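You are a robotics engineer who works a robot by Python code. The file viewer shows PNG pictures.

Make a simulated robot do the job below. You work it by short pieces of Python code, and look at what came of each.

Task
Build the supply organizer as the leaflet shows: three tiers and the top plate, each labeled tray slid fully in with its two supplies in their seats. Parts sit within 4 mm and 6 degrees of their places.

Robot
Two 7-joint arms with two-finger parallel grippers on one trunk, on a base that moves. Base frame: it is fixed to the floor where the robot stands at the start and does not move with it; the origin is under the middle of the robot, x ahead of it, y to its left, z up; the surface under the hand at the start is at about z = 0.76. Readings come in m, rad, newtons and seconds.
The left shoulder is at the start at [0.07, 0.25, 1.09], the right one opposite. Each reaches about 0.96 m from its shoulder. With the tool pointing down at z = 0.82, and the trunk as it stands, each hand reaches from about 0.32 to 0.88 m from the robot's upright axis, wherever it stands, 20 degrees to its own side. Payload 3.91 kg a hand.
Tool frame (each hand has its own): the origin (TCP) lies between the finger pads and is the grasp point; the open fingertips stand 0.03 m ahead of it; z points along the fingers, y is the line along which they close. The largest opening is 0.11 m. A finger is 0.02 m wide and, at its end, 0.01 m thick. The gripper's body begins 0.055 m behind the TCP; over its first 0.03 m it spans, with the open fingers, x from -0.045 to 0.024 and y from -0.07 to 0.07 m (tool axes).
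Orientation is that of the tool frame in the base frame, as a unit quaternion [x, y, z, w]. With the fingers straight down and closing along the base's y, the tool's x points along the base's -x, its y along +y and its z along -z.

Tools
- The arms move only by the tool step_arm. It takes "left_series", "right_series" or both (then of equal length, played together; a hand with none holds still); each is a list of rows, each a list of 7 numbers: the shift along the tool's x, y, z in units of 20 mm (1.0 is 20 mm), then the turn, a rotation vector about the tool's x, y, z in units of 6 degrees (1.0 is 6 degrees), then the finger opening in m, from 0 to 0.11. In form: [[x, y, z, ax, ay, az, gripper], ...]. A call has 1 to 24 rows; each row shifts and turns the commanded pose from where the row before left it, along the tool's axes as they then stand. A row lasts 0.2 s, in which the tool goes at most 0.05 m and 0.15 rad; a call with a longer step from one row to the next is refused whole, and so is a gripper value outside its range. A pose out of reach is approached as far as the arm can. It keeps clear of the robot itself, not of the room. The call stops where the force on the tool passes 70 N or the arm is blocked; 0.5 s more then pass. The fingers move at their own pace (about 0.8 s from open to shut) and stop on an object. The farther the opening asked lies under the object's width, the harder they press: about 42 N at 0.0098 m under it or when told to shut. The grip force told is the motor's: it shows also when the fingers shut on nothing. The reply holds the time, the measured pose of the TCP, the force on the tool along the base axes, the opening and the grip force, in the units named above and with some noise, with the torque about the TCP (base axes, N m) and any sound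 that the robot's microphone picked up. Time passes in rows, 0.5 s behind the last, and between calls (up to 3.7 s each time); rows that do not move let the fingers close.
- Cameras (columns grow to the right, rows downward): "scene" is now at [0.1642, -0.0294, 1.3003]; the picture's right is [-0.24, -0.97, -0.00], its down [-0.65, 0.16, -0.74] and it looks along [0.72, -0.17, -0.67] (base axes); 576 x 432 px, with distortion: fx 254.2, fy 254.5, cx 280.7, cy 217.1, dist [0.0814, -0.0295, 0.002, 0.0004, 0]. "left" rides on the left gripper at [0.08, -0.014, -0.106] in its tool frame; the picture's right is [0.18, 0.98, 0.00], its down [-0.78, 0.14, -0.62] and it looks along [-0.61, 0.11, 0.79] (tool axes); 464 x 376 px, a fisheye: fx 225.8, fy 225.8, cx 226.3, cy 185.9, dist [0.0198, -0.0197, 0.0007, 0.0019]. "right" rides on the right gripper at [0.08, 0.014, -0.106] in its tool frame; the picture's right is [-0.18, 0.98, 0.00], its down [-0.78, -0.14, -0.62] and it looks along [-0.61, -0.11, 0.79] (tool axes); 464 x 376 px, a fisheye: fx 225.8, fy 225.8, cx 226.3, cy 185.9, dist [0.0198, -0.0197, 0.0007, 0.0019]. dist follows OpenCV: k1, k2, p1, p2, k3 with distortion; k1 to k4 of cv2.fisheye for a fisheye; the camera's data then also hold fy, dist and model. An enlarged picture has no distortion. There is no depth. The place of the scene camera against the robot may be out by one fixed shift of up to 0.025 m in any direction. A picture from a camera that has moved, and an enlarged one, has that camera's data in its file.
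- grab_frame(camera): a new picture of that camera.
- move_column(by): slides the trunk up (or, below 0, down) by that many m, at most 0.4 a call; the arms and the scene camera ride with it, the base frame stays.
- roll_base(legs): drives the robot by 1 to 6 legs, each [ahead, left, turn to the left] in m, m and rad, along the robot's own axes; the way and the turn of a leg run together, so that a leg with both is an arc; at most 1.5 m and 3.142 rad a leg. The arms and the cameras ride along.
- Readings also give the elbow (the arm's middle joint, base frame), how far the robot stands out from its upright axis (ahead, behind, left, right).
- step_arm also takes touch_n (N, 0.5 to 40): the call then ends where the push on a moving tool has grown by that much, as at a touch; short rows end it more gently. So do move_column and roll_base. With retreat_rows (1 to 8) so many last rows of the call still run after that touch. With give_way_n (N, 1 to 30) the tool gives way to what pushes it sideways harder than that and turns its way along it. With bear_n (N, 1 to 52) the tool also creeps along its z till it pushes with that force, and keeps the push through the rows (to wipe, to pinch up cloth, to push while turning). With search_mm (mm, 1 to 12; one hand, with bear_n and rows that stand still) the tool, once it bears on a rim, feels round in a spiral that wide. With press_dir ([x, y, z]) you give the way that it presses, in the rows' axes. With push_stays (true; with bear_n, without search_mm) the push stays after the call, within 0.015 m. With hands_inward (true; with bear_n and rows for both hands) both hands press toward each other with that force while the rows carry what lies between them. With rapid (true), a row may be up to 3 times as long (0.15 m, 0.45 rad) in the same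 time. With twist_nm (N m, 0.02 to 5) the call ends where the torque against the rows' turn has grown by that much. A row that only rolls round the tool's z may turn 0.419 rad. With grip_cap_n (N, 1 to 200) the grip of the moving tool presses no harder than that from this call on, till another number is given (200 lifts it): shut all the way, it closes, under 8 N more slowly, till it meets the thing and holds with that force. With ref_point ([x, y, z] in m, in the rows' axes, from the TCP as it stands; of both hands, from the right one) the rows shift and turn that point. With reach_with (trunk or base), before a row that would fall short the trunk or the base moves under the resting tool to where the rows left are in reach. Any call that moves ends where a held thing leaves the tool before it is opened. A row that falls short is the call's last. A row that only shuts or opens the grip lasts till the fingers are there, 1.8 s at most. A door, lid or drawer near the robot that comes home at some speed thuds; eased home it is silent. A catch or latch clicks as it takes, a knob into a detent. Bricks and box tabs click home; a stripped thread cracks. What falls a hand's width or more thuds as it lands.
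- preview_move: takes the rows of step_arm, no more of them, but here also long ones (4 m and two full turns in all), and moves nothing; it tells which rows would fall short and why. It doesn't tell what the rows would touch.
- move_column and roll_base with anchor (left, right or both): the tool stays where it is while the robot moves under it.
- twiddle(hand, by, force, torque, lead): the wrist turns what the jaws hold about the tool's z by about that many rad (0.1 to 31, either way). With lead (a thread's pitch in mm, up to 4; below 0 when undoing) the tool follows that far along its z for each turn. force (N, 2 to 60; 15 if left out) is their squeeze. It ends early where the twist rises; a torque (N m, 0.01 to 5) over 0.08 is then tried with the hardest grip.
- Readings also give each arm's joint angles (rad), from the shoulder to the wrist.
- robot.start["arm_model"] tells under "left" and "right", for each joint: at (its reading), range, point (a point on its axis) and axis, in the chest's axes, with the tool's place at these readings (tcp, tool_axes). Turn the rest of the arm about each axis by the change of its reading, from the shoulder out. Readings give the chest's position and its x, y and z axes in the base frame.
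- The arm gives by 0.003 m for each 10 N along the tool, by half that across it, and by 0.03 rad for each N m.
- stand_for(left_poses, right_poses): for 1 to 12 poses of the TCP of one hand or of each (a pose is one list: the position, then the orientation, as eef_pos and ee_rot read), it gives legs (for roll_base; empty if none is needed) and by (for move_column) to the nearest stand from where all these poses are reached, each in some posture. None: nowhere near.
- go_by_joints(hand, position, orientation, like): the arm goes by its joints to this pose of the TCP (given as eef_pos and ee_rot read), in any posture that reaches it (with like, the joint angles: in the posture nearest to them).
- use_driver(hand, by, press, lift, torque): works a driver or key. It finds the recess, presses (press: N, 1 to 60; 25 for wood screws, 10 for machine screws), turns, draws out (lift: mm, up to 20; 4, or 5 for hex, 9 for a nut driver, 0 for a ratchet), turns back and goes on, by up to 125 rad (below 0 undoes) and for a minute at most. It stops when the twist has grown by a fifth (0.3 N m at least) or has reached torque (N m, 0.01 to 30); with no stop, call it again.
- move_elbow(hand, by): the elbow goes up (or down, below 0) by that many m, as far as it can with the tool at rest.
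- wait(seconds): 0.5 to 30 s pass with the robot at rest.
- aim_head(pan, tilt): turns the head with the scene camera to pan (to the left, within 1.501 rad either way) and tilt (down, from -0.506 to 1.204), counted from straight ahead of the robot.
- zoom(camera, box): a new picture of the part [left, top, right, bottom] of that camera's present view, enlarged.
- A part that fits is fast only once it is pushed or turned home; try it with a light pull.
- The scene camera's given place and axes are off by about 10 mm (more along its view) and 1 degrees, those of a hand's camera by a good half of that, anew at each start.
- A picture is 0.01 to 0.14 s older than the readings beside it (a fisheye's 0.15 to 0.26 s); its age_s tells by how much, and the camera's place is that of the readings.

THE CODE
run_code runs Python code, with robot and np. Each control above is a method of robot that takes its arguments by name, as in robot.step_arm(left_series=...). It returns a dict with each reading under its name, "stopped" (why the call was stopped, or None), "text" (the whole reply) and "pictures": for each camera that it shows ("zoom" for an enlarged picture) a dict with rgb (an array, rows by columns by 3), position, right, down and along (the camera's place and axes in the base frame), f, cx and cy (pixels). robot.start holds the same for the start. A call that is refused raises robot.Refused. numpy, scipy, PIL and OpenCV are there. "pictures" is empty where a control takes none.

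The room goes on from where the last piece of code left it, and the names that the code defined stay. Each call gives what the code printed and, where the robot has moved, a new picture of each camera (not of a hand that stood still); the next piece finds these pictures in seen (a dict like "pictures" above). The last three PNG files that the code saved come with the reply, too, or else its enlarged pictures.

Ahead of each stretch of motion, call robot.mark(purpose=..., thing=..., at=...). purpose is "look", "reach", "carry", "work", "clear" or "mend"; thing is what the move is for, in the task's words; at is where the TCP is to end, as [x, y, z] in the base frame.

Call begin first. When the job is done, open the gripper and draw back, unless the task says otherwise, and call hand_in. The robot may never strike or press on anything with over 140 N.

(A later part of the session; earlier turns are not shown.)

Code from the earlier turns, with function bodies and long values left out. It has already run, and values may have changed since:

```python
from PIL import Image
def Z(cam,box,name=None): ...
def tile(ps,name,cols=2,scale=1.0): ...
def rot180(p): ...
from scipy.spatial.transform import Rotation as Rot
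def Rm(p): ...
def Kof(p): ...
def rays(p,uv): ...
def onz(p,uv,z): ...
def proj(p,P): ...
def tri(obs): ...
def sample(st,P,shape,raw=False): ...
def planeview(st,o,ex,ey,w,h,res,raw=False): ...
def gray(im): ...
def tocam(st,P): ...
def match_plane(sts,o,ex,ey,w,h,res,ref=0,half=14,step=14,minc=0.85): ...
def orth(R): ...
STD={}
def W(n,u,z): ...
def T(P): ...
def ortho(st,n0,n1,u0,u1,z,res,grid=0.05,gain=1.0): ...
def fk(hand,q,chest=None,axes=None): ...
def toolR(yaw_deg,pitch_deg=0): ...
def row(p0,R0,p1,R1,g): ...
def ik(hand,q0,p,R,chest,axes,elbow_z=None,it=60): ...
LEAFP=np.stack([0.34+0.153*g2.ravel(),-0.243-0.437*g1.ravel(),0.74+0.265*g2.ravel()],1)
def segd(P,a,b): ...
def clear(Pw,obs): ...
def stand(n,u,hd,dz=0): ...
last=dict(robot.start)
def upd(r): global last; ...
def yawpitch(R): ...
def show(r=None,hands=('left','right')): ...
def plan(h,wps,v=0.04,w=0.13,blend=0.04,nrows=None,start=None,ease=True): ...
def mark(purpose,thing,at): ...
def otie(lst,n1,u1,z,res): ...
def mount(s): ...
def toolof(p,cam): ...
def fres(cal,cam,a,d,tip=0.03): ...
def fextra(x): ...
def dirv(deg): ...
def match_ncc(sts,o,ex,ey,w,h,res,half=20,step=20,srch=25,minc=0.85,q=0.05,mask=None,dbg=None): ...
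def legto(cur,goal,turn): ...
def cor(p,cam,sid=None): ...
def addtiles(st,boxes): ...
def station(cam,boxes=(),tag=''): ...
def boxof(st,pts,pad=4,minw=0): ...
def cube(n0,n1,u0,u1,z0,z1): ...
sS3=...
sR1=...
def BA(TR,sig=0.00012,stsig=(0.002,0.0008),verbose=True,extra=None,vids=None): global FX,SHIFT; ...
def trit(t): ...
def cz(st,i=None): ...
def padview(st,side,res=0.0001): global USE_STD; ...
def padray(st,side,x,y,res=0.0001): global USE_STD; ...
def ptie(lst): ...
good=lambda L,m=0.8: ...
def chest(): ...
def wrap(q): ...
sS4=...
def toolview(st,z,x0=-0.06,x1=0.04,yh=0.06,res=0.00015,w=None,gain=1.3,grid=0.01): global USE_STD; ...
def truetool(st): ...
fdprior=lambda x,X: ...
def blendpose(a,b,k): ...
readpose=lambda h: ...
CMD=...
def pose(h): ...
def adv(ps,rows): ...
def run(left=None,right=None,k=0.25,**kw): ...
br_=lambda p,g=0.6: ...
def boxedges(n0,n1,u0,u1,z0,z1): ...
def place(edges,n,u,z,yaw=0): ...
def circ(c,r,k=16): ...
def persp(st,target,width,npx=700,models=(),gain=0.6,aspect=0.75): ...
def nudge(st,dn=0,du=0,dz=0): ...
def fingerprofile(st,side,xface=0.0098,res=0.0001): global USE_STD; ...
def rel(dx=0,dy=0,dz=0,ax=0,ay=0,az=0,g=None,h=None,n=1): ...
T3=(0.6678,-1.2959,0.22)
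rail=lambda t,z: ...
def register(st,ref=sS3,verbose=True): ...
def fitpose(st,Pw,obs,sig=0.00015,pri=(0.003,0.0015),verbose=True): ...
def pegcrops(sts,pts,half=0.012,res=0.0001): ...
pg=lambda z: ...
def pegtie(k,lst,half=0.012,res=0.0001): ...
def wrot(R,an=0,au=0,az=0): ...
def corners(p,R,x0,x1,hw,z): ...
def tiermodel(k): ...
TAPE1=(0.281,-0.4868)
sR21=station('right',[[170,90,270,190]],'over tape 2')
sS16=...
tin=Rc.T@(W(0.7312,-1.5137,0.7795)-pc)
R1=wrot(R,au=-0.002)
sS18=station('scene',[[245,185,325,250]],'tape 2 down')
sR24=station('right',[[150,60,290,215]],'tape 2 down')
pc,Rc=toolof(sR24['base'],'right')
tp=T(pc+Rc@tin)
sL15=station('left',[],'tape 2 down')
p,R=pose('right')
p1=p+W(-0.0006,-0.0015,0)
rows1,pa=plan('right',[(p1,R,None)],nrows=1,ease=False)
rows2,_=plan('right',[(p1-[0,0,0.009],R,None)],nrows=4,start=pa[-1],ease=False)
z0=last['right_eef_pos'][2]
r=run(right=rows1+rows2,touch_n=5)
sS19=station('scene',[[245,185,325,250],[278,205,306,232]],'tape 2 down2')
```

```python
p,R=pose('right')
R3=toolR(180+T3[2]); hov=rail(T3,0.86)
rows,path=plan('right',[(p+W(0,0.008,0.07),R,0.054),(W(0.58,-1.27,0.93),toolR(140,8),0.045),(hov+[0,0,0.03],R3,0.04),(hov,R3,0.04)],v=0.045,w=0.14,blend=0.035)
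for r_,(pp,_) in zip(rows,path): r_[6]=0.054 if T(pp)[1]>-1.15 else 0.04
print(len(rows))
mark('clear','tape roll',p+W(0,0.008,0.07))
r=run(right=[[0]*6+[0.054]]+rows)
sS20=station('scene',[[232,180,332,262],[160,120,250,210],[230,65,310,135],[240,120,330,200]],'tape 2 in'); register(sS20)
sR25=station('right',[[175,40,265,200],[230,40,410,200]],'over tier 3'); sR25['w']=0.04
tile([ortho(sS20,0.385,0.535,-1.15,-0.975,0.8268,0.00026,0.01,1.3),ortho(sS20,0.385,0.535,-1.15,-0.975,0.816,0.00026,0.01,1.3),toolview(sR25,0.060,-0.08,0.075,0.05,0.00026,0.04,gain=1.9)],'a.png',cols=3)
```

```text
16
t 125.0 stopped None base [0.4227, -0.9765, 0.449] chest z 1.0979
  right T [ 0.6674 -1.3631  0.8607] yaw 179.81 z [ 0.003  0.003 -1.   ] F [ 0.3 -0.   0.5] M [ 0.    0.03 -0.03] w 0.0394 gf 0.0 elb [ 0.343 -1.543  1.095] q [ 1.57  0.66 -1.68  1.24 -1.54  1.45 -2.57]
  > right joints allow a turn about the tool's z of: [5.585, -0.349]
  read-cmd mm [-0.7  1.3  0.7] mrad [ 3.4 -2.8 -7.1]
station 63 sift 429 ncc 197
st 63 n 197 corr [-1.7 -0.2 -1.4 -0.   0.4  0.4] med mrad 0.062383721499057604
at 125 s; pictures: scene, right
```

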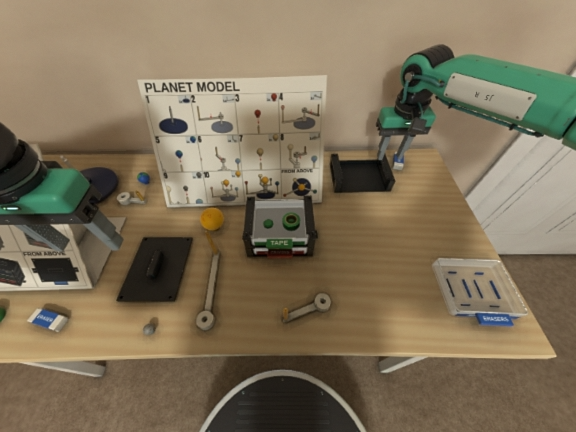

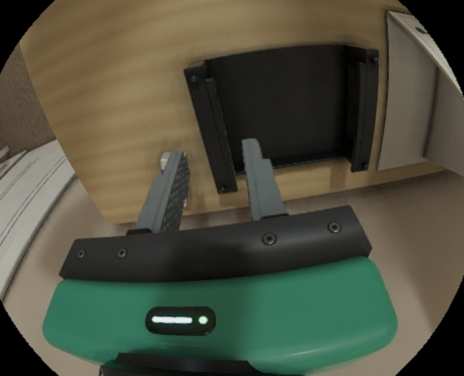

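```python
tile([ortho(sS20,0.385,0.535,-1.15,-0.975,0.8268,0.00028,0.01,1.3),ortho(sS20,0.385,0.535,-1.15,-0.975,0.816,0.00028,0.01,1.3),toolview(sR25,0.060,-0.08,0.075,0.05,0.00028,0.04,gain=1.9)],'a.png',cols=3)
def prev(h,poses,g=0.05,start=None):
    ps=start or pose(h); rows=[]
    for pp,RR in poses: rows.append([float(x) for x in row(*ps,pp,RR,g)]); ps=(pp,RR)
    return robot.preview_move(**{h+'_series':rows})['text']
def simik(h,poses,n=6):
    ch,ax=chest(); q=np.array(last[h+'_joint angles']); ps=pose(h)
    for pp,RR in poses:
        for k in np.arange(1,n+1)/n: q,e=ik(h,q,*blendpose(ps,(pp,RR),k),ch,ax)
        ps=(pp,RR); P,_=fk(h,q,ch,ax); print(T(pp).round(2),q.round(2),'elbow',T(P[3]).round(2),round(e,4),'leaf',[float(x) for x in clear(P,LEAFP2)])
LEAFP2=LEAFP+[0,0.01,0.018]
for yw in (-135,-110):
    seq=[(W(*TAPE1,0.87),toolR(yw)),(W(*TAPE1,0.797),toolR(yw)),(W(*TAPE1,0.92),toolR(yw)),(W(0.33,-0.80,0.95),toolR(-100)),(W(0.466,-1.037,0.92),toolR(-90)),(W(0.466,-1.037,0.845),toolR(-90))]
    print(prev('left',seq)); simik('left',seq)
```

```text
every row is in reach
[ 0.28 -0.49  0.87] [ 1.67  1.88 -1.75  2.1  -1.64  1.51 -2.13] elbow [-0.08 -0.42  1.08] 0.0 leaf [0.478, 0.422, 0.202, 0.175, 0.107]
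[ 0.28 -0.49  0.8 ] [ 1.6   1.84 -1.91  2.06 -1.73  1.3  -2.11] elbow [-0.07 -0.42  1.09] 0.0 leaf [0.476, 0.403, 0.166, 0.138, 0.071]
[ 0.28 -0.49  0.92] [ 1.71  1.88 -1.64  2.11 -1.58  1.65 -2.13] elbow [-0.08 -0.42  1.08] 0.0 leaf [0.478, 0.429, 0.227, 0.2, 0.132]
[ 0.33 -0.8   0.95] [ 1.74  1.15 -1.61  2.41 -1.44  1.6  -0.48] elbow [ 0.2  -0.45  1.13] 0.0 leaf [0.307, 0.262, 0.226, 0.216, 0.167]
[ 0.47 -1.04  0.92] [ 1.66  0.4  -1.65  1.83 -1.5   1.51 -0.14] elbow [ 0.39 -0.67  1.13] 0.0 leaf [0.146, 0.143, 0.168, 0.369, 0.367]
[ 0.47 -1.04  0.84] [ 1.56  0.39 -1.72  1.82 -1.62  1.42 -0.14] elbow [ 0.4  -0.68  1.09] 0.0 leaf [0.118, 0.114, 0.144, 0.367, 0.367]
every row is in reach
[ 0.28 -0.49  0.87] [ 1.67  1.88 -1.75  2.1  -1.64  1.51 -1.69] elbow [-0.08 -0.42  1.08] 0.0 leaf [0.478, 0.421, 0.202, 0.175, 0.107]
[ 0.28 -0.49  0.8 ] [ 1.61  1.84 -1.91  2.06 -1.73  1.31 -1.68] elbow [-0.07 -0.42  1.09] 0.0 leaf [0.476, 0.403, 0.166, 0.138, 0.071]
[ 0.28 -0.49  0.92] [ 1.72  1.88 -1.64  2.11 -1.58  1.65 -1.69] elbow [-0.08 -0.42  1.08] 0.0 leaf [0.477, 0.428, 0.227, 0.2, 0.132]
[ 0.33 -0.8   0.95] [ 1.75  1.15 -1.62  2.41 -1.44  1.6  -0.48] elbow [ 0.2  -0.45  1.13] 0.0 leaf [0.307, 0.263, 0.226, 0.216, 0.167]
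[ 0.47 -1.04  0.92] [ 1.66  0.4  -1.65  1.83 -1.5   1.51 -0.14] elbow [ 0.39 -0.67  1.13] 0.0 leaf [0.147, 0.143, 0.169, 0.369, 0.367]
[ 0.47 -1.04  0.84] [ 1.56  0.39 -1.73  1.82 -1.62  1.42 -0.14] elbow [ 0.4  -0.68  1.09] 0.0 leaf [0.119, 0.114, 0.144, 0.367, 0.367]
at 125 s; pictures: scene, a.png
```

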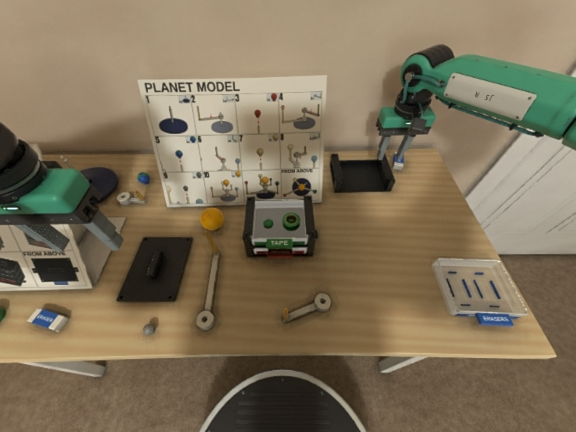

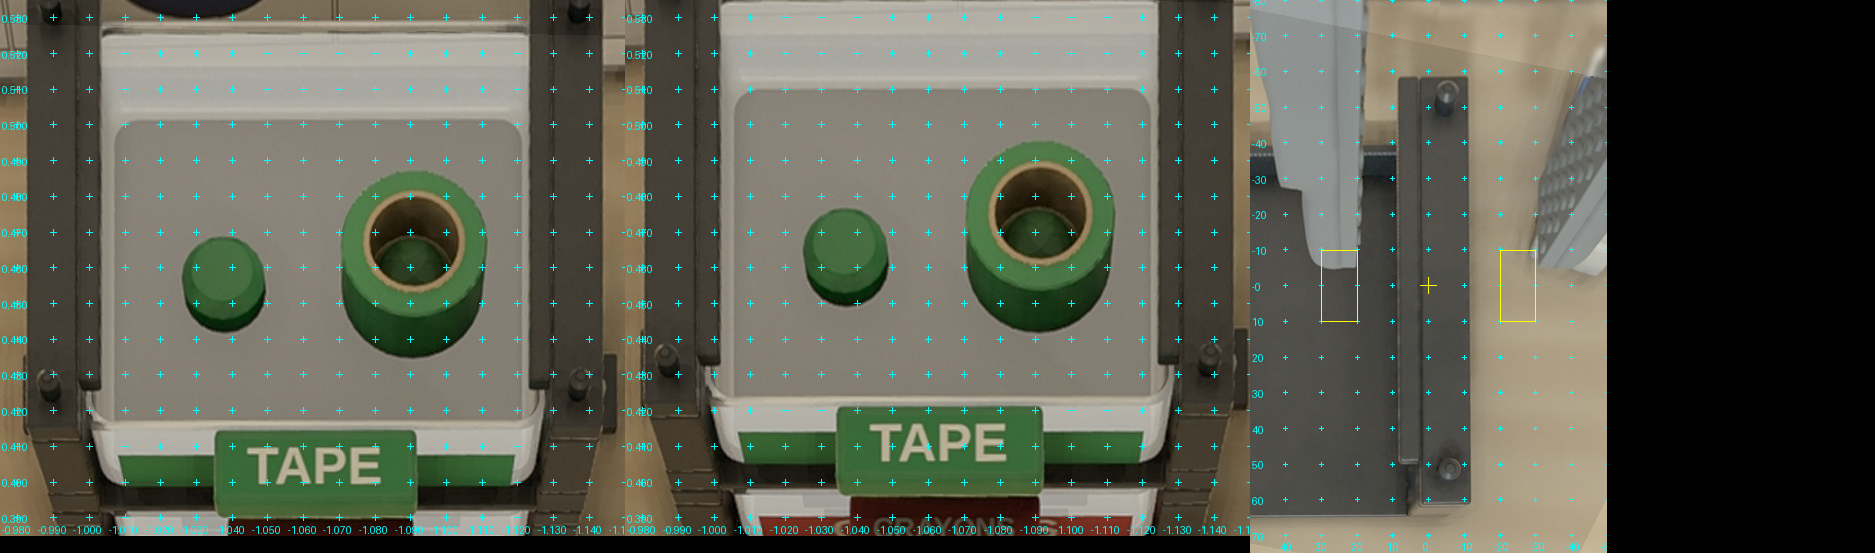

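```python
CMD['left']=blendpose(CMD['left'],readpose('left'),0.5)
hov=W(*TAPE1,0.85); Rt1=toolR(-150)
rows,path=plan('left',[(W(0.275,-0.53,0.92),Rt1,0.062),(hov,Rt1,0.062)],v=0.045,blend=0.05)
print(len(rows))
mark('reach','tape roll',W(*TAPE1,0.797))
r=run(left=rows)
sL16=station('left',[[180,100,270,190],[70,40,200,170]],'over tape 1'); sL16['w']=0.062
print('cam',T(toolof(sL16['base'],'left')[0]),yawpitch(toolof(sL16['base'],'left')[1]))
Image.fromarray(toolview(sL16,0.0705,-0.04,0.04,0.05,0.00015,0.062)).save('a.png')
```

```text
10
t 128.1 stopped None base [0.4227, -0.9765, 0.449] chest z 1.0878
  left T [ 0.2816 -0.4868  0.8497] yaw -150.41 z [ 0.002  0.    -1.   ] F [-0.   0.4  0. ] M [-0.02 -0.02  0.01] w 0.0619 gf 0.1 elb [-0.086 -0.424  1.077] q [ 1.63  1.88 -1.75  2.1  -1.65  1.47 -2.4 ]
  > left joints allow a turn about the tool's z of: [0.524, -5.411]
  read-cmd mm [ 0.6  0.  -0.3] mrad [ 0.1 -2.  -7.1]
cam [ 0.2828 -0.4858  0.8506] (np.float64(-150.280686863529), array([-0.    , -0.0005, -1.    ]))
at 128 s; pictures: scene, left, a.png
```

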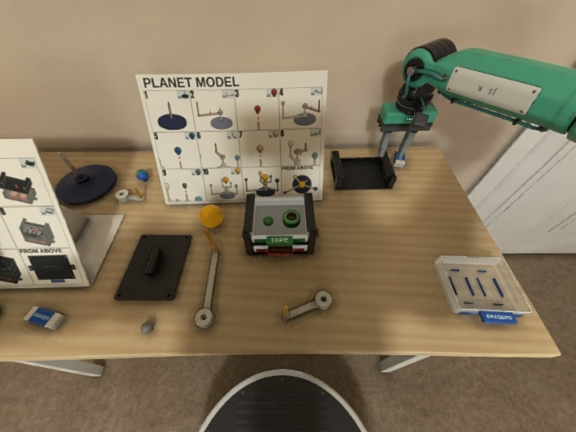

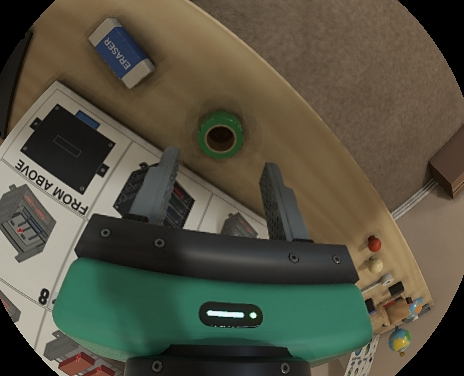

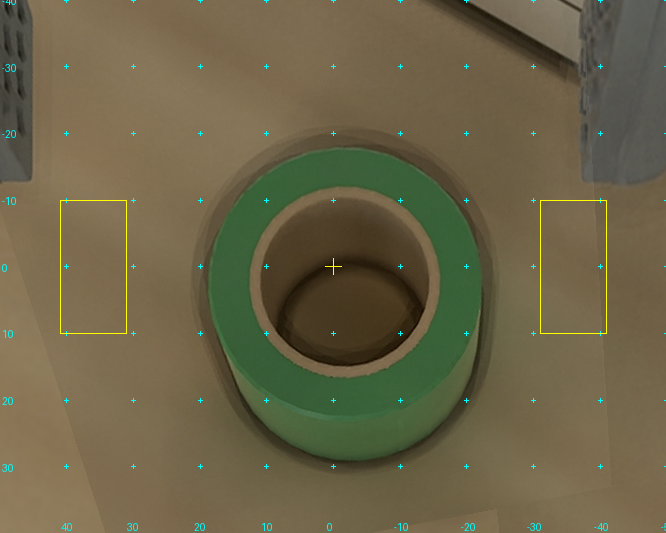

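```python
p,R=pose('left')
g=p+R@np.array([0.0023,-0.0017,0.053])
rows,_=plan('left',[(g,R,0.054)],v=0.025)
r=run(left=rows+[[0]*6+[0.034]])
assert 0.036<r['left_width']<0.043
p,R=pose('left')
hov=W(0.4695,-1.0385,0.864)
rows,path=plan('left',[(p+W(-0.005,-0.005,0.11),R,None),(W(0.32,-0.78,0.945),toolR(-118),None),(hov+W(0,0.004,0.06),toolR(-90),None),(hov,None,None)],v=0.048,w=0.14,blend=0.04)
print(len(rows)); print(np.array([T(pp) for pp,RR in path]).round(3).T)
mark('carry','tape roll',hov-[0,0,0.02])
r=run(left=rows)
sL17=station('left',[[175,125,275,225],[150,30,300,150]],'tape 1 hover'); sL17['w']=0.04
print('cam',T(toolof(sL17['base'],'left')[0]),yawpitch(toolof(sL17['base'],'left')[1]))
sS21=station('scene',[[245,185,325,250],[255,200,290,235]],'tape 1 hover')
tile([toolview(sL17,0.017,-0.03,0.075,0.04,0.00015,0.04),toolview(sL17,0.0375,-0.03,0.085,0.04,0.00015,None),br_(sS21['tiles'][0],0.8)],'a.png',cols=3)
```

```text
t 129.9 stopped None base [0.4227, -0.9765, 0.449] chest z 1.0819
  left T [ 0.2795 -0.4908  0.7963] yaw -150.15 z [ 0.002 -0.002 -1.   ] F [-0.9  0.4 -0.6] M [ 0.02 -0.02 -0.02] w 0.0399 gf 26.0 elb [-0.077 -0.425  1.08 ] q [ 1.54  1.86 -1.82  2.09 -1.7   1.32 -2.37]
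  > left joints allow a turn about the tool's z of: [0.524, -5.411]
  read-cmd mm [-0.5 -1.4 -0.6] mrad [-1.9 -1.6 -0.8]
18
[[ 0.279  0.277  0.277  0.283  0.29   0.297  0.304  0.311  0.32   0.337  0.36   0.383  0.406  0.429  0.452  0.468  0.47   0.47 ]
 [-0.491 -0.493 -0.507 -0.545 -0.59  -0.634 -0.679 -0.723 -0.767 -0.808 -0.848 -0.887 -0.926 -0.965 -1.004 -1.033 -1.037 -1.039]
 [ 0.822  0.867  0.901  0.914  0.919  0.925  0.931  0.937  0.942  0.943  0.939  0.936  0.933  0.93   0.926  0.909  0.88   0.864]]
t 134.6 stopped None base [0.4227, -0.9765, 0.449] chest z 1.0905
  left T [ 0.4708 -1.0384  0.8631] yaw -90.21 z [-0.001  0.002 -1.   ] F [ 0.7 -0.2  0.5] M [ 0.01 -0.02  0.  ] w 0.0397 gf 25.8 elb [ 0.394 -0.676  1.09 ] q [ 1.57  0.4  -1.66  1.83 -1.6   1.48 -0.14]
  > left joints allow a turn about the tool's z of: [2.793, -3.142]
  read-cmd mm [ 1.3  0.1 -0.9] mrad [ 1.7  1.1 -3.7]
cam [ 0.4707 -1.0372  0.8623] (np.float64(-90.09526752369095), array([ 0.0009,  0.0016, -1.    ]))
at 135 s; pictures: scene, left, a.png
```

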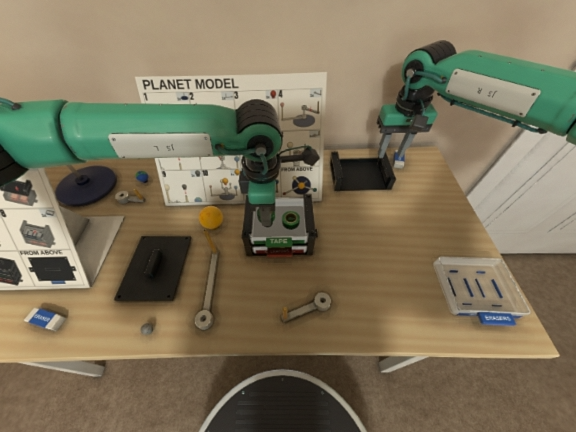

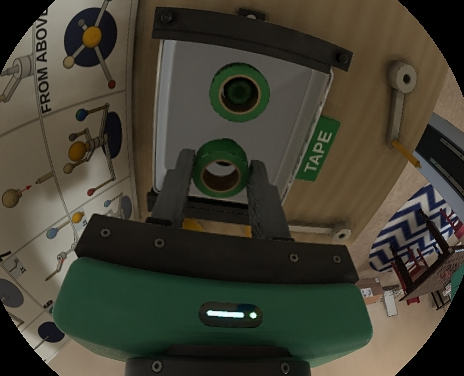

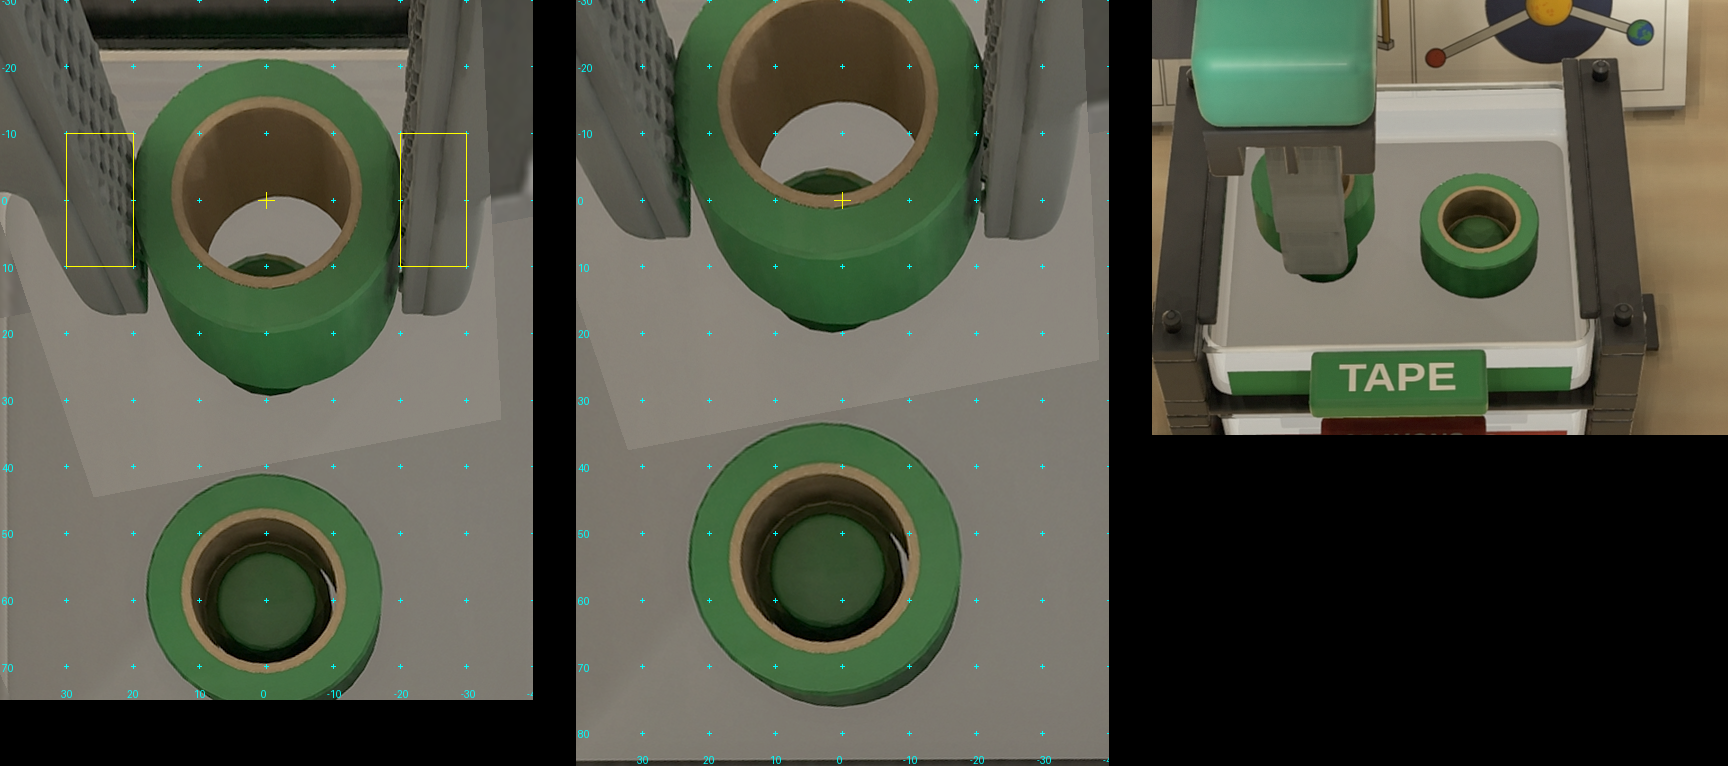

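```python
g_=0.034
rows=rel(0.0004,0.0032,0.006,g=g_,n=2)+rel(dz=0.0185,g=g_,n=5)
z0=last['left_eef_pos'][2]
r=run(left=rows,touch_n=4)
print('descended',z0-r['left_eef_pos'][2])
sL18=station('left',[[175,125,275,225],[150,30,300,150]],'tape 1 down'); sL18['w']=0.04
Image.fromarray(toolview(sL18,0.017,-0.03,0.08,0.04,0.00015,0.04)).save('a.png')
```

```text
t 136.6 stopped stopped in row 7 (left hand): the force on the tool changed by as much as was asked; the commanded pose now lies on the row's line, as far along as the tool got base [0.4227, -0.9765, 0.449] chest z 1.0905
  left T [ 0.4665 -1.0387  0.8435] yaw -90.21 z [-0.     0.004 -1.   ] F [0.3 0.8 0.3] M [0.02 0.   0.02] w 0.0397 gf 25.8 elb [ 0.396 -0.675  1.079] q [ 1.54  0.4  -1.68  1.83 -1.63  1.46 -0.13]
  > left joints allow a turn about the tool's z of: [2.793, -3.142]
  > stopped in row 7 (left hand): the force on the tool changed by as much as was asked; the commanded pose now lies on the row's line, as far along as the tool got
  read-cmd mm [-0.1  0.2  4.2] mrad [ 4.   0.2 -2.8]
descended 0.01959999999999995
at 137 s; pictures: scene, left, a.png
```

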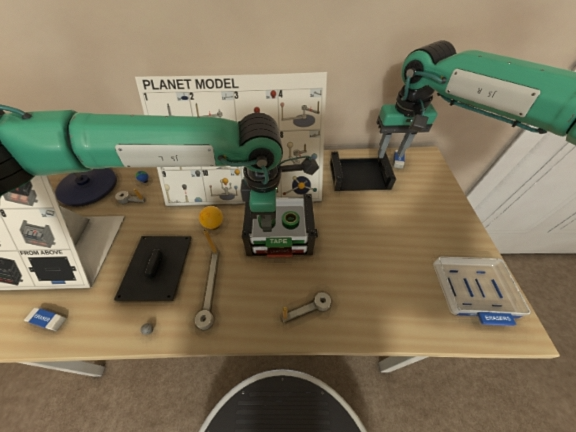

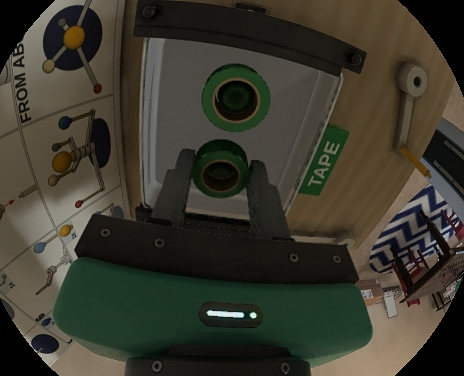

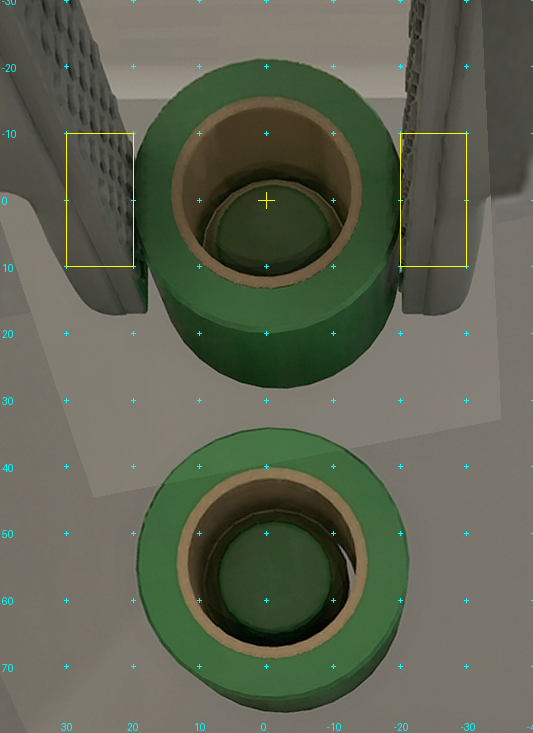

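```python
p,R=pose('left')
park=W(0.335,-0.785,1.045)
rows,path=plan('left',[(p+[0,0,0.09],R,0.054),(park,toolR(-180),0.046)],v=0.045,w=0.14,blend=0.04)
for r_,(pp,_) in zip(rows,path): r_[6]=0.054 if pp[2]<0.93 else 0.046
print(len(rows))
mark('clear','tape roll',park)
r=run(left=[[0]*6+[0.054]]+rows)
sS22=station('scene',[[232,180,332,262],[160,120,250,210],[230,65,310,135],[240,120,330,200]],'tapes in'); register(sS22)
sR26=station('right',[[175,40,265,200],[230,40,410,200]],'over tier 3'); sR26['w']=0.04
tile([ortho(sS22,0.385,0.535,-1.15,-0.975,0.8268,0.00022,0.01,1.3),toolview(sR26,0.060,-0.075,0.075,0.04,0.00022,0.04,gain=1.9)],'a.png',cols=2)
print('cam',T(toolof(sR26['base'],'right')[0]),T(readpose('right')[0]),T(pose('right')[0]))
```

```text
15
t 141.2 stopped None base [0.4227, -0.9765, 0.449] chest z 1.091
  left T [ 0.3334 -0.7862  1.046 ] yaw -179.85 z [ 0.001 -0.006 -1.   ] F [ 0.5 -0.1  0. ] M [-0.03  0.03  0.  ] w 0.0456 gf 0.0 elb [ 0.197 -0.453  1.133] q [ 1.77  1.15 -1.29  2.33 -1.19  1.83 -1.9 ]
  > left joints allow a turn about the tool's z of: [1.047, -4.887]
  read-cmd mm [-1.6 -1.2  1. ] mrad [-6.3 -0.6  2.6]
station 69 sift 413 ncc 195
st 69 n 195 corr [-1.8 -0.3 -1.4 -0.   0.5  0.3] med mrad 0.060413242253238505
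cam [ 0.6676 -1.3634  0.8614] [ 0.668  -1.3615  0.8611] [ 0.6679 -1.3641  0.8602]
at 141 s; pictures: scene, left, a.png
```

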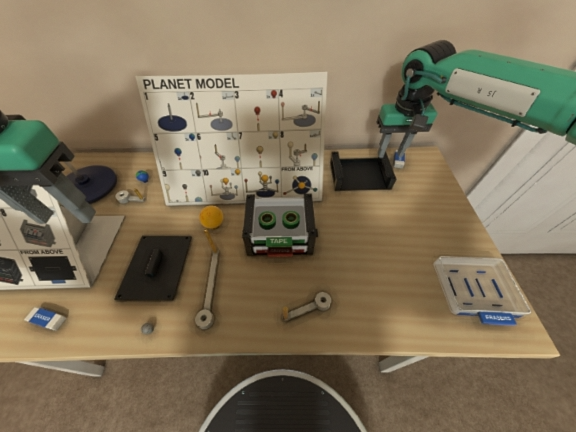

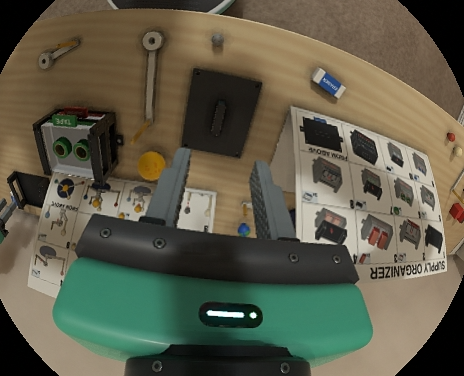

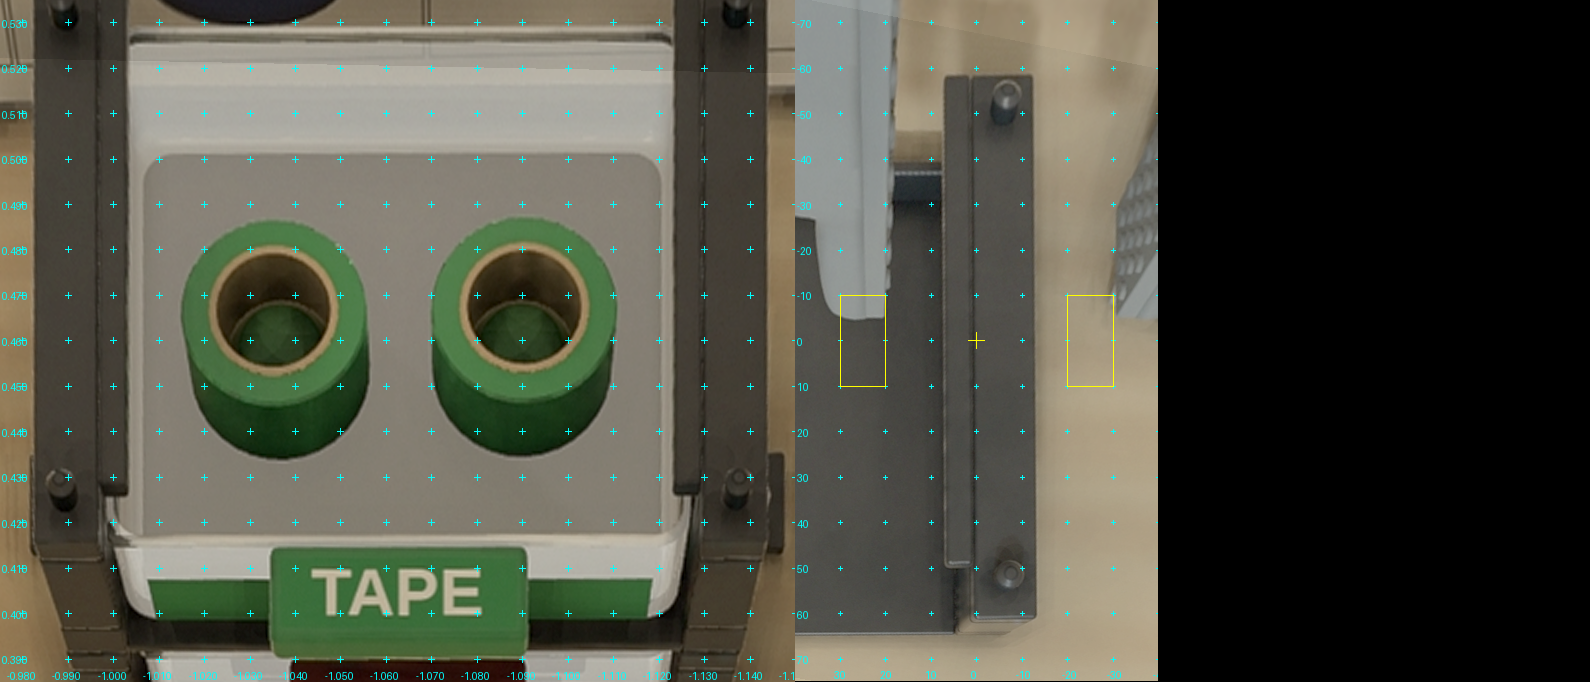

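```python
CMD['right']=blendpose(CMD['right'],readpose('right'),0.4)
p,R=pose('right')
g=p+R@np.array([0.0012,-0.0026,0.0635]); Rg=R@Rot.from_rotvec([0,0,-0.007]).as_matrix()
rows,_=plan('right',[(g,Rg,0.034)],v=0.025)
mark('reach','third tier',g)
r=run(right=rows+[[0]*6+[0.0]])
assert 0.017<r['right_width']<0.022
zg3=r['right_eef_pos'][2]
p,R=pose('right')
hov=W(0.467,-1.135,0.901)
rows,path=plan('right',[(p+W(-0.005,-0.003,0.07),R,None),(W(0.50,-1.35,0.925),R,None),(hov+W(0,-0.005,0.025),toolR(179.9),None),(hov,None,None)],v=0.04,blend=0.05)
print(len(rows)); print(np.array([T(pp) for pp,RR in path]).round(3).T)
mark('carry','third tier',hov-[0,0,0.021])
r=run(right=rows)
sS23=station('scene',[[232,160,332,255],[234,195,284,250],[280,195,330,250],[160,120,250,210],[230,65,310,135],[140,70,240,140]],'tier 3 hover')
sL19=station('left',[],'tier 3 hover'); addtiles(sL19,[boxof(sL19,cube(0.39,0.53,-1.145,-0.98,0.80,0.92),2),boxof(sL19,cube(0.40,0.53,-1.0,-0.98,0.84,0.92),2),boxof(sL19,cube(0.40,0.43,-1.145,-1.12,0.84,0.92),2),[35,170,150,260],[20,230,85,300]])
register(sS23); register(sL19)
PTS=pg(0.8482)+pg(0.9105)
tile(pegcrops([sS23,sL19],PTS),'a.png',cols=6)
```

```text
t 143.1 stopped None base [0.4227, -0.9765, 0.449] chest z 1.0909
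  right T [ 0.6659 -1.3648  0.7965] yaw -179.60 z [ 0.006 -0.001 -1.   ] F [ 0.4  0.3 -0.3] M [-0.09 -0.01 -0.03] w 0.0192 gf 41.6 elb [ 0.341 -1.543  1.065] q [ 1.49  0.66 -1.71  1.22 -1.57  1.37 -2.58]
  > right joints allow a turn about the tool's z of: [5.585, -0.349]
  read-cmd mm [-0.9  0.7 -0.5] mrad [-3.2 -4.3  0. ]
14
[[ 0.665  0.659  0.637  0.601  0.565  0.531  0.507  0.493  0.487  0.481  0.475  0.469  0.467  0.467]
 [-1.366 -1.367 -1.365 -1.361 -1.357 -1.352 -1.335 -1.306 -1.269 -1.231 -1.194 -1.15  -1.138 -1.135]
 [ 0.818  0.85   0.873  0.889  0.901  0.914  0.922  0.925  0.925  0.926  0.926  0.922  0.914  0.901]]
t 147.0 stopped None base [0.4227, -0.9765, 0.449] chest z 1.0911
  right T [ 0.4676 -1.1343  0.9009] yaw 179.93 z [-0.    -0.002 -1.   ] F [ 0.2 -0.1 -1.3] M [-0.06 -0.    0.01] w 0.0192 gf 42.1 elb [ 0.372 -1.491  1.121] q [ 1.65  0.52 -1.66  1.9  -1.52  1.5  -1.76]
  > right joints allow a turn about the tool's z of: [4.712, -1.222]
  read-cmd mm [ 0.6  0.7 -0.1] mrad [-1.9  0.5  0.5]
station 71 sift 288 ncc 169
st 71 n 169 corr [-1.7 -0.7 -1.5 -0.4  0.4  0.3] med mrad 0.05685487401607666
station 72 sift 206 ncc 67
st 72 n 67 corr [-2.4  3.1 -0.4 -0.5  3.   1.2] med mrad 0.15182742335674748
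at 147 s; pictures: scene, right, a.png
```

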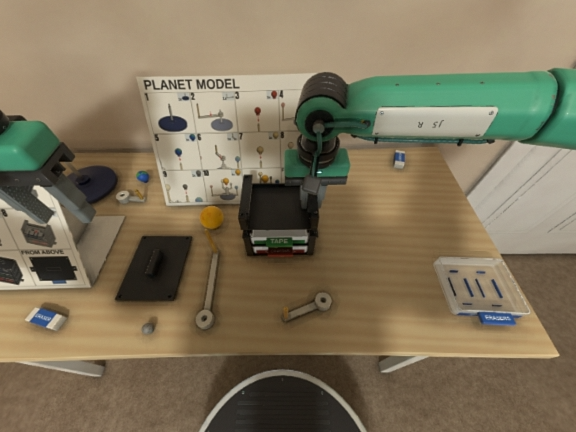

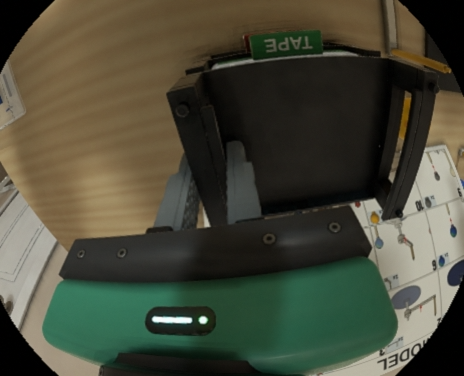

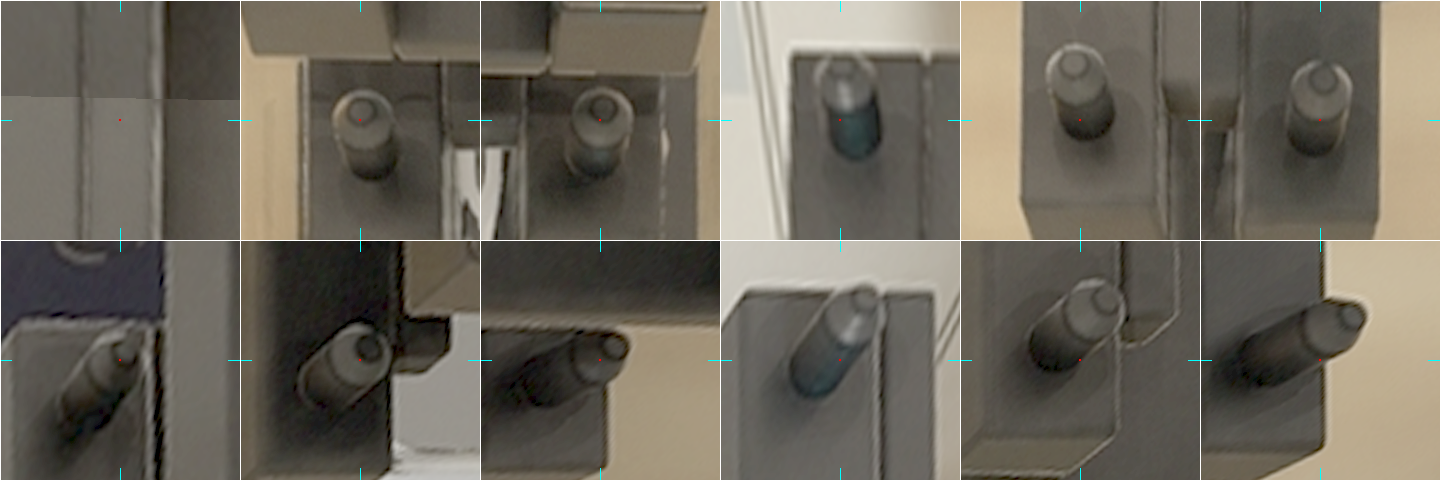

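```python
PT={'lFL':pegtie(1,[(sS23,(121,112)),(sL19,(127,107))]),'lFR':pegtie(2,[(sS23,(124,108)),(sL19,(133,107))]),
'uBL':pegtie(3,[(sS23,(123,68)),(sL19,(144,58))]),'uFL':pegtie(4,[(sS23,(114,65)),(sL19,(143,60))]),'uFR':pegtie(5,[(sS23,(122,76)),(sL19,(151,77))])}
lBL=pegtie(0,[(sL19,(126,108))])
for k,t in PT.items(): print(k,trit(t))
d=Rm(cz(sL19))@lBL[sL19['id']]; o=cz(sL19)['position']; print('lBL',T(o+d*(trit(PT['lFL'])[0][2]-o[2])/d[2]))
```

```text
lFL (array([ 0.4153, -0.9921,  0.8488]), [0.24, 0.24])
lFR (array([ 0.4153, -1.1348,  0.8491]), [0.09, 0.09])
uBL (array([ 0.521 , -0.9926,  0.9125]), [0.29, 0.29])
uFL (array([ 0.4183, -0.9919,  0.9132]), [0.28, 0.28])
uFR (array([ 0.4172, -1.1343,  0.9128]), [0.03, 0.03])
lBL [ 0.5181 -0.9921  0.8488]
at 147 s; pictures: none, as the robot has not moved
```

```python
p,R=pose('right')
p1=p+W(-0.0019,-0.0001,-0.010); R1=wrot(R,an=-0.006,au=-0.004,az=0.0073)
rows1,pa=plan('right',[(p1,R1,None)],nrows=2,ease=False)
rows2,_=plan('right',[(p1-[0,0,0.017],R1,None)],nrows=5,start=pa[-1],ease=False)
z0=last['right_eef_pos'][2]
r=run(right=rows1+rows2,touch_n=7)
print('descended',z0-r['right_eef_pos'][2],'above grasp',r['right_eef_pos'][2]-zg3)
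sS24=station('scene',[[234,195,284,250],[280,195,330,250]],'tier 3 down')
sL20=station('left',[],'tier 3 down'); addtiles(sL20,[boxof(sL20,cube(0.39,0.53,-1.145,-0.98,0.78,0.89),2),boxof(sL20,cube(0.40,0.53,-1.0,-0.98,0.83,0.86),2)])
tile([persp(sS24,W(0.406,-1.063,0.84),0.18,800,aspect=0.5),persp(sL20,W(0.46,-1.0,0.84),0.17,800,aspect=0.7)],'a.png')
```

```text
t 149.2 stopped stopped in row 7 (right hand): the force on the tool changed by as much as was asked; the commanded pose now lies on the row's line, as far along as the tool got base [0.4227, -0.9765, 0.449] chest z 1.0933
  right T [ 0.4647 -1.1344  0.8795] yaw -179.60 z [ 0.009 -0.006 -1.   ] F [-0.1  1.4 -0.7] M [-0.09 -0.   -0.03] w 0.0192 gf 43.2 elb [ 0.373 -1.492  1.106] q [ 1.61  0.51 -1.68  1.91 -1.57  1.48 -1.76]
  > right joints allow a turn about the tool's z of: [4.712, -1.222]
  > stopped in row 7 (right hand): the force on the tool changed by as much as was asked; the commanded pose now lies on the row's line, as far along as the tool got
  read-cmd mm [-0.5  0.5  5.5] mrad [ 0.3 -4.9  1.3]
descended 0.021400000000000086 above grasp 0.08299999999999996
at 149 s; pictures: scene, right, a.png
```

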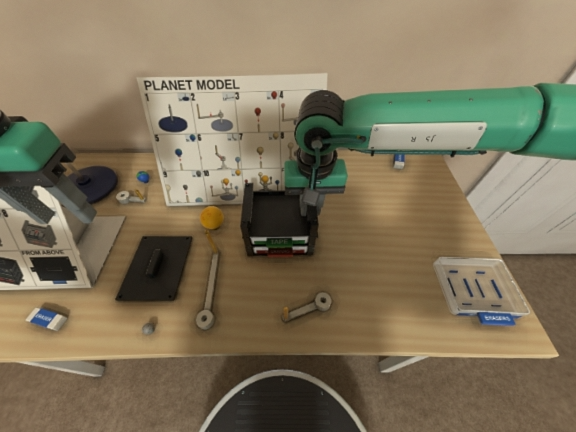

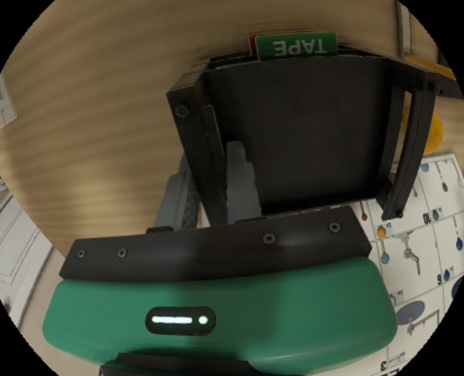

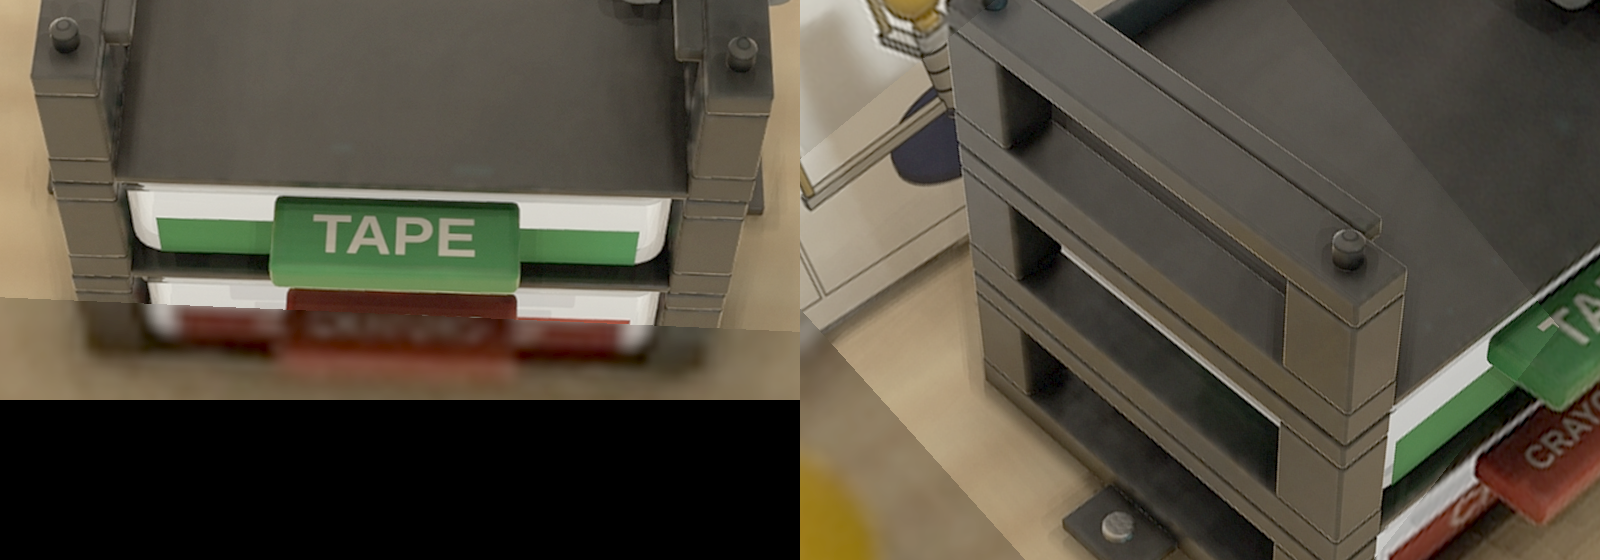

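```python
tile([ortho(st,0.24,0.40,-1.545,-1.385,0.7905,0.00025,0.01,1.2) for st in (sR1,sS4)]+[ortho(st,0.665,0.765,-1.47,-1.37,0.7775,0.00016,0.01,1.2) for st in (sS3,sR21)],'a.png')
seq=[(pose('right')[0]+[0,0,0.08],toolR(180)),(W(0.262,-1.462,0.87),toolR(178)),(W(0.262,-1.462,0.803),toolR(178)),(W(0.265,-1.455,0.89),toolR(178)),(W(0.272,-1.25,0.91),toolR(180)),(W(0.272,-1.065,0.895),toolR(180)),(W(0.40,-1.065,0.893),toolR(180))]
print(prev('right',seq)); simik('right',seq)
```

```text
right hand would fall short: row 5, 6, 7 (row 5: joint 4 at its end (1 is at the shoulder); short by 0.184 m and 0.035 rad; another posture of the arm reaches the last pose; with reach_with the robot looks for a place from which the rows are in reach)
[ 0.46 -1.13  0.96] [ 1.72  0.52 -1.6   1.89 -1.44  1.57 -1.78] elbow [ 0.37 -1.49  1.15] 0.0 leaf [0.79, 0.726, 0.482, 0.471, 0.464]
[ 0.26 -1.46  0.87] [ 1.61  1.69 -1.74  2.47 -1.67  1.49 -2.32] elbow [-0.01 -1.71  1.09] 0.0 leaf [0.888, 1.042, 0.822, 0.815, 0.802]
[ 0.26 -1.46  0.8 ] [ 1.49  1.64 -1.87  2.43 -1.86  1.32 -2.29] elbow [ 0.   -1.71  1.09] 0.0 leaf [0.886, 1.035, 0.813, 0.808, 0.797]
[ 0.26 -1.46  0.89] [ 1.64  1.67 -1.7   2.48 -1.62  1.54 -2.29] elbow [-0.   -1.71  1.09] 0.0 leaf [0.887, 1.039, 0.817, 0.81, 0.796]
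[ 0.27 -1.25  0.91] [ 1.67  0.93 -1.65  2.49 -1.54  1.52 -1.53] elbow [ 0.27 -1.62  1.12] 0.0298 leaf [0.834, 0.862, 0.619, 0.61, 0.593]
[ 0.27 -1.07  0.9 ] [ 1.62  0.3  -1.64  2.29 -1.57  1.49 -1.15] elbow [ 0.4  -1.41  1.11] 0.0 leaf [0.746, 0.641, 0.453, 0.441, 0.415]
[ 0.4  -1.06  0.89] [ 1.62  0.36 -1.65  1.98 -1.56  1.49 -1.53] elbow [ 0.4  -1.43  1.11] 0.0 leaf [0.762, 0.656, 0.41, 0.404, 0.395]
at 149 s; pictures: scene, a.png
```

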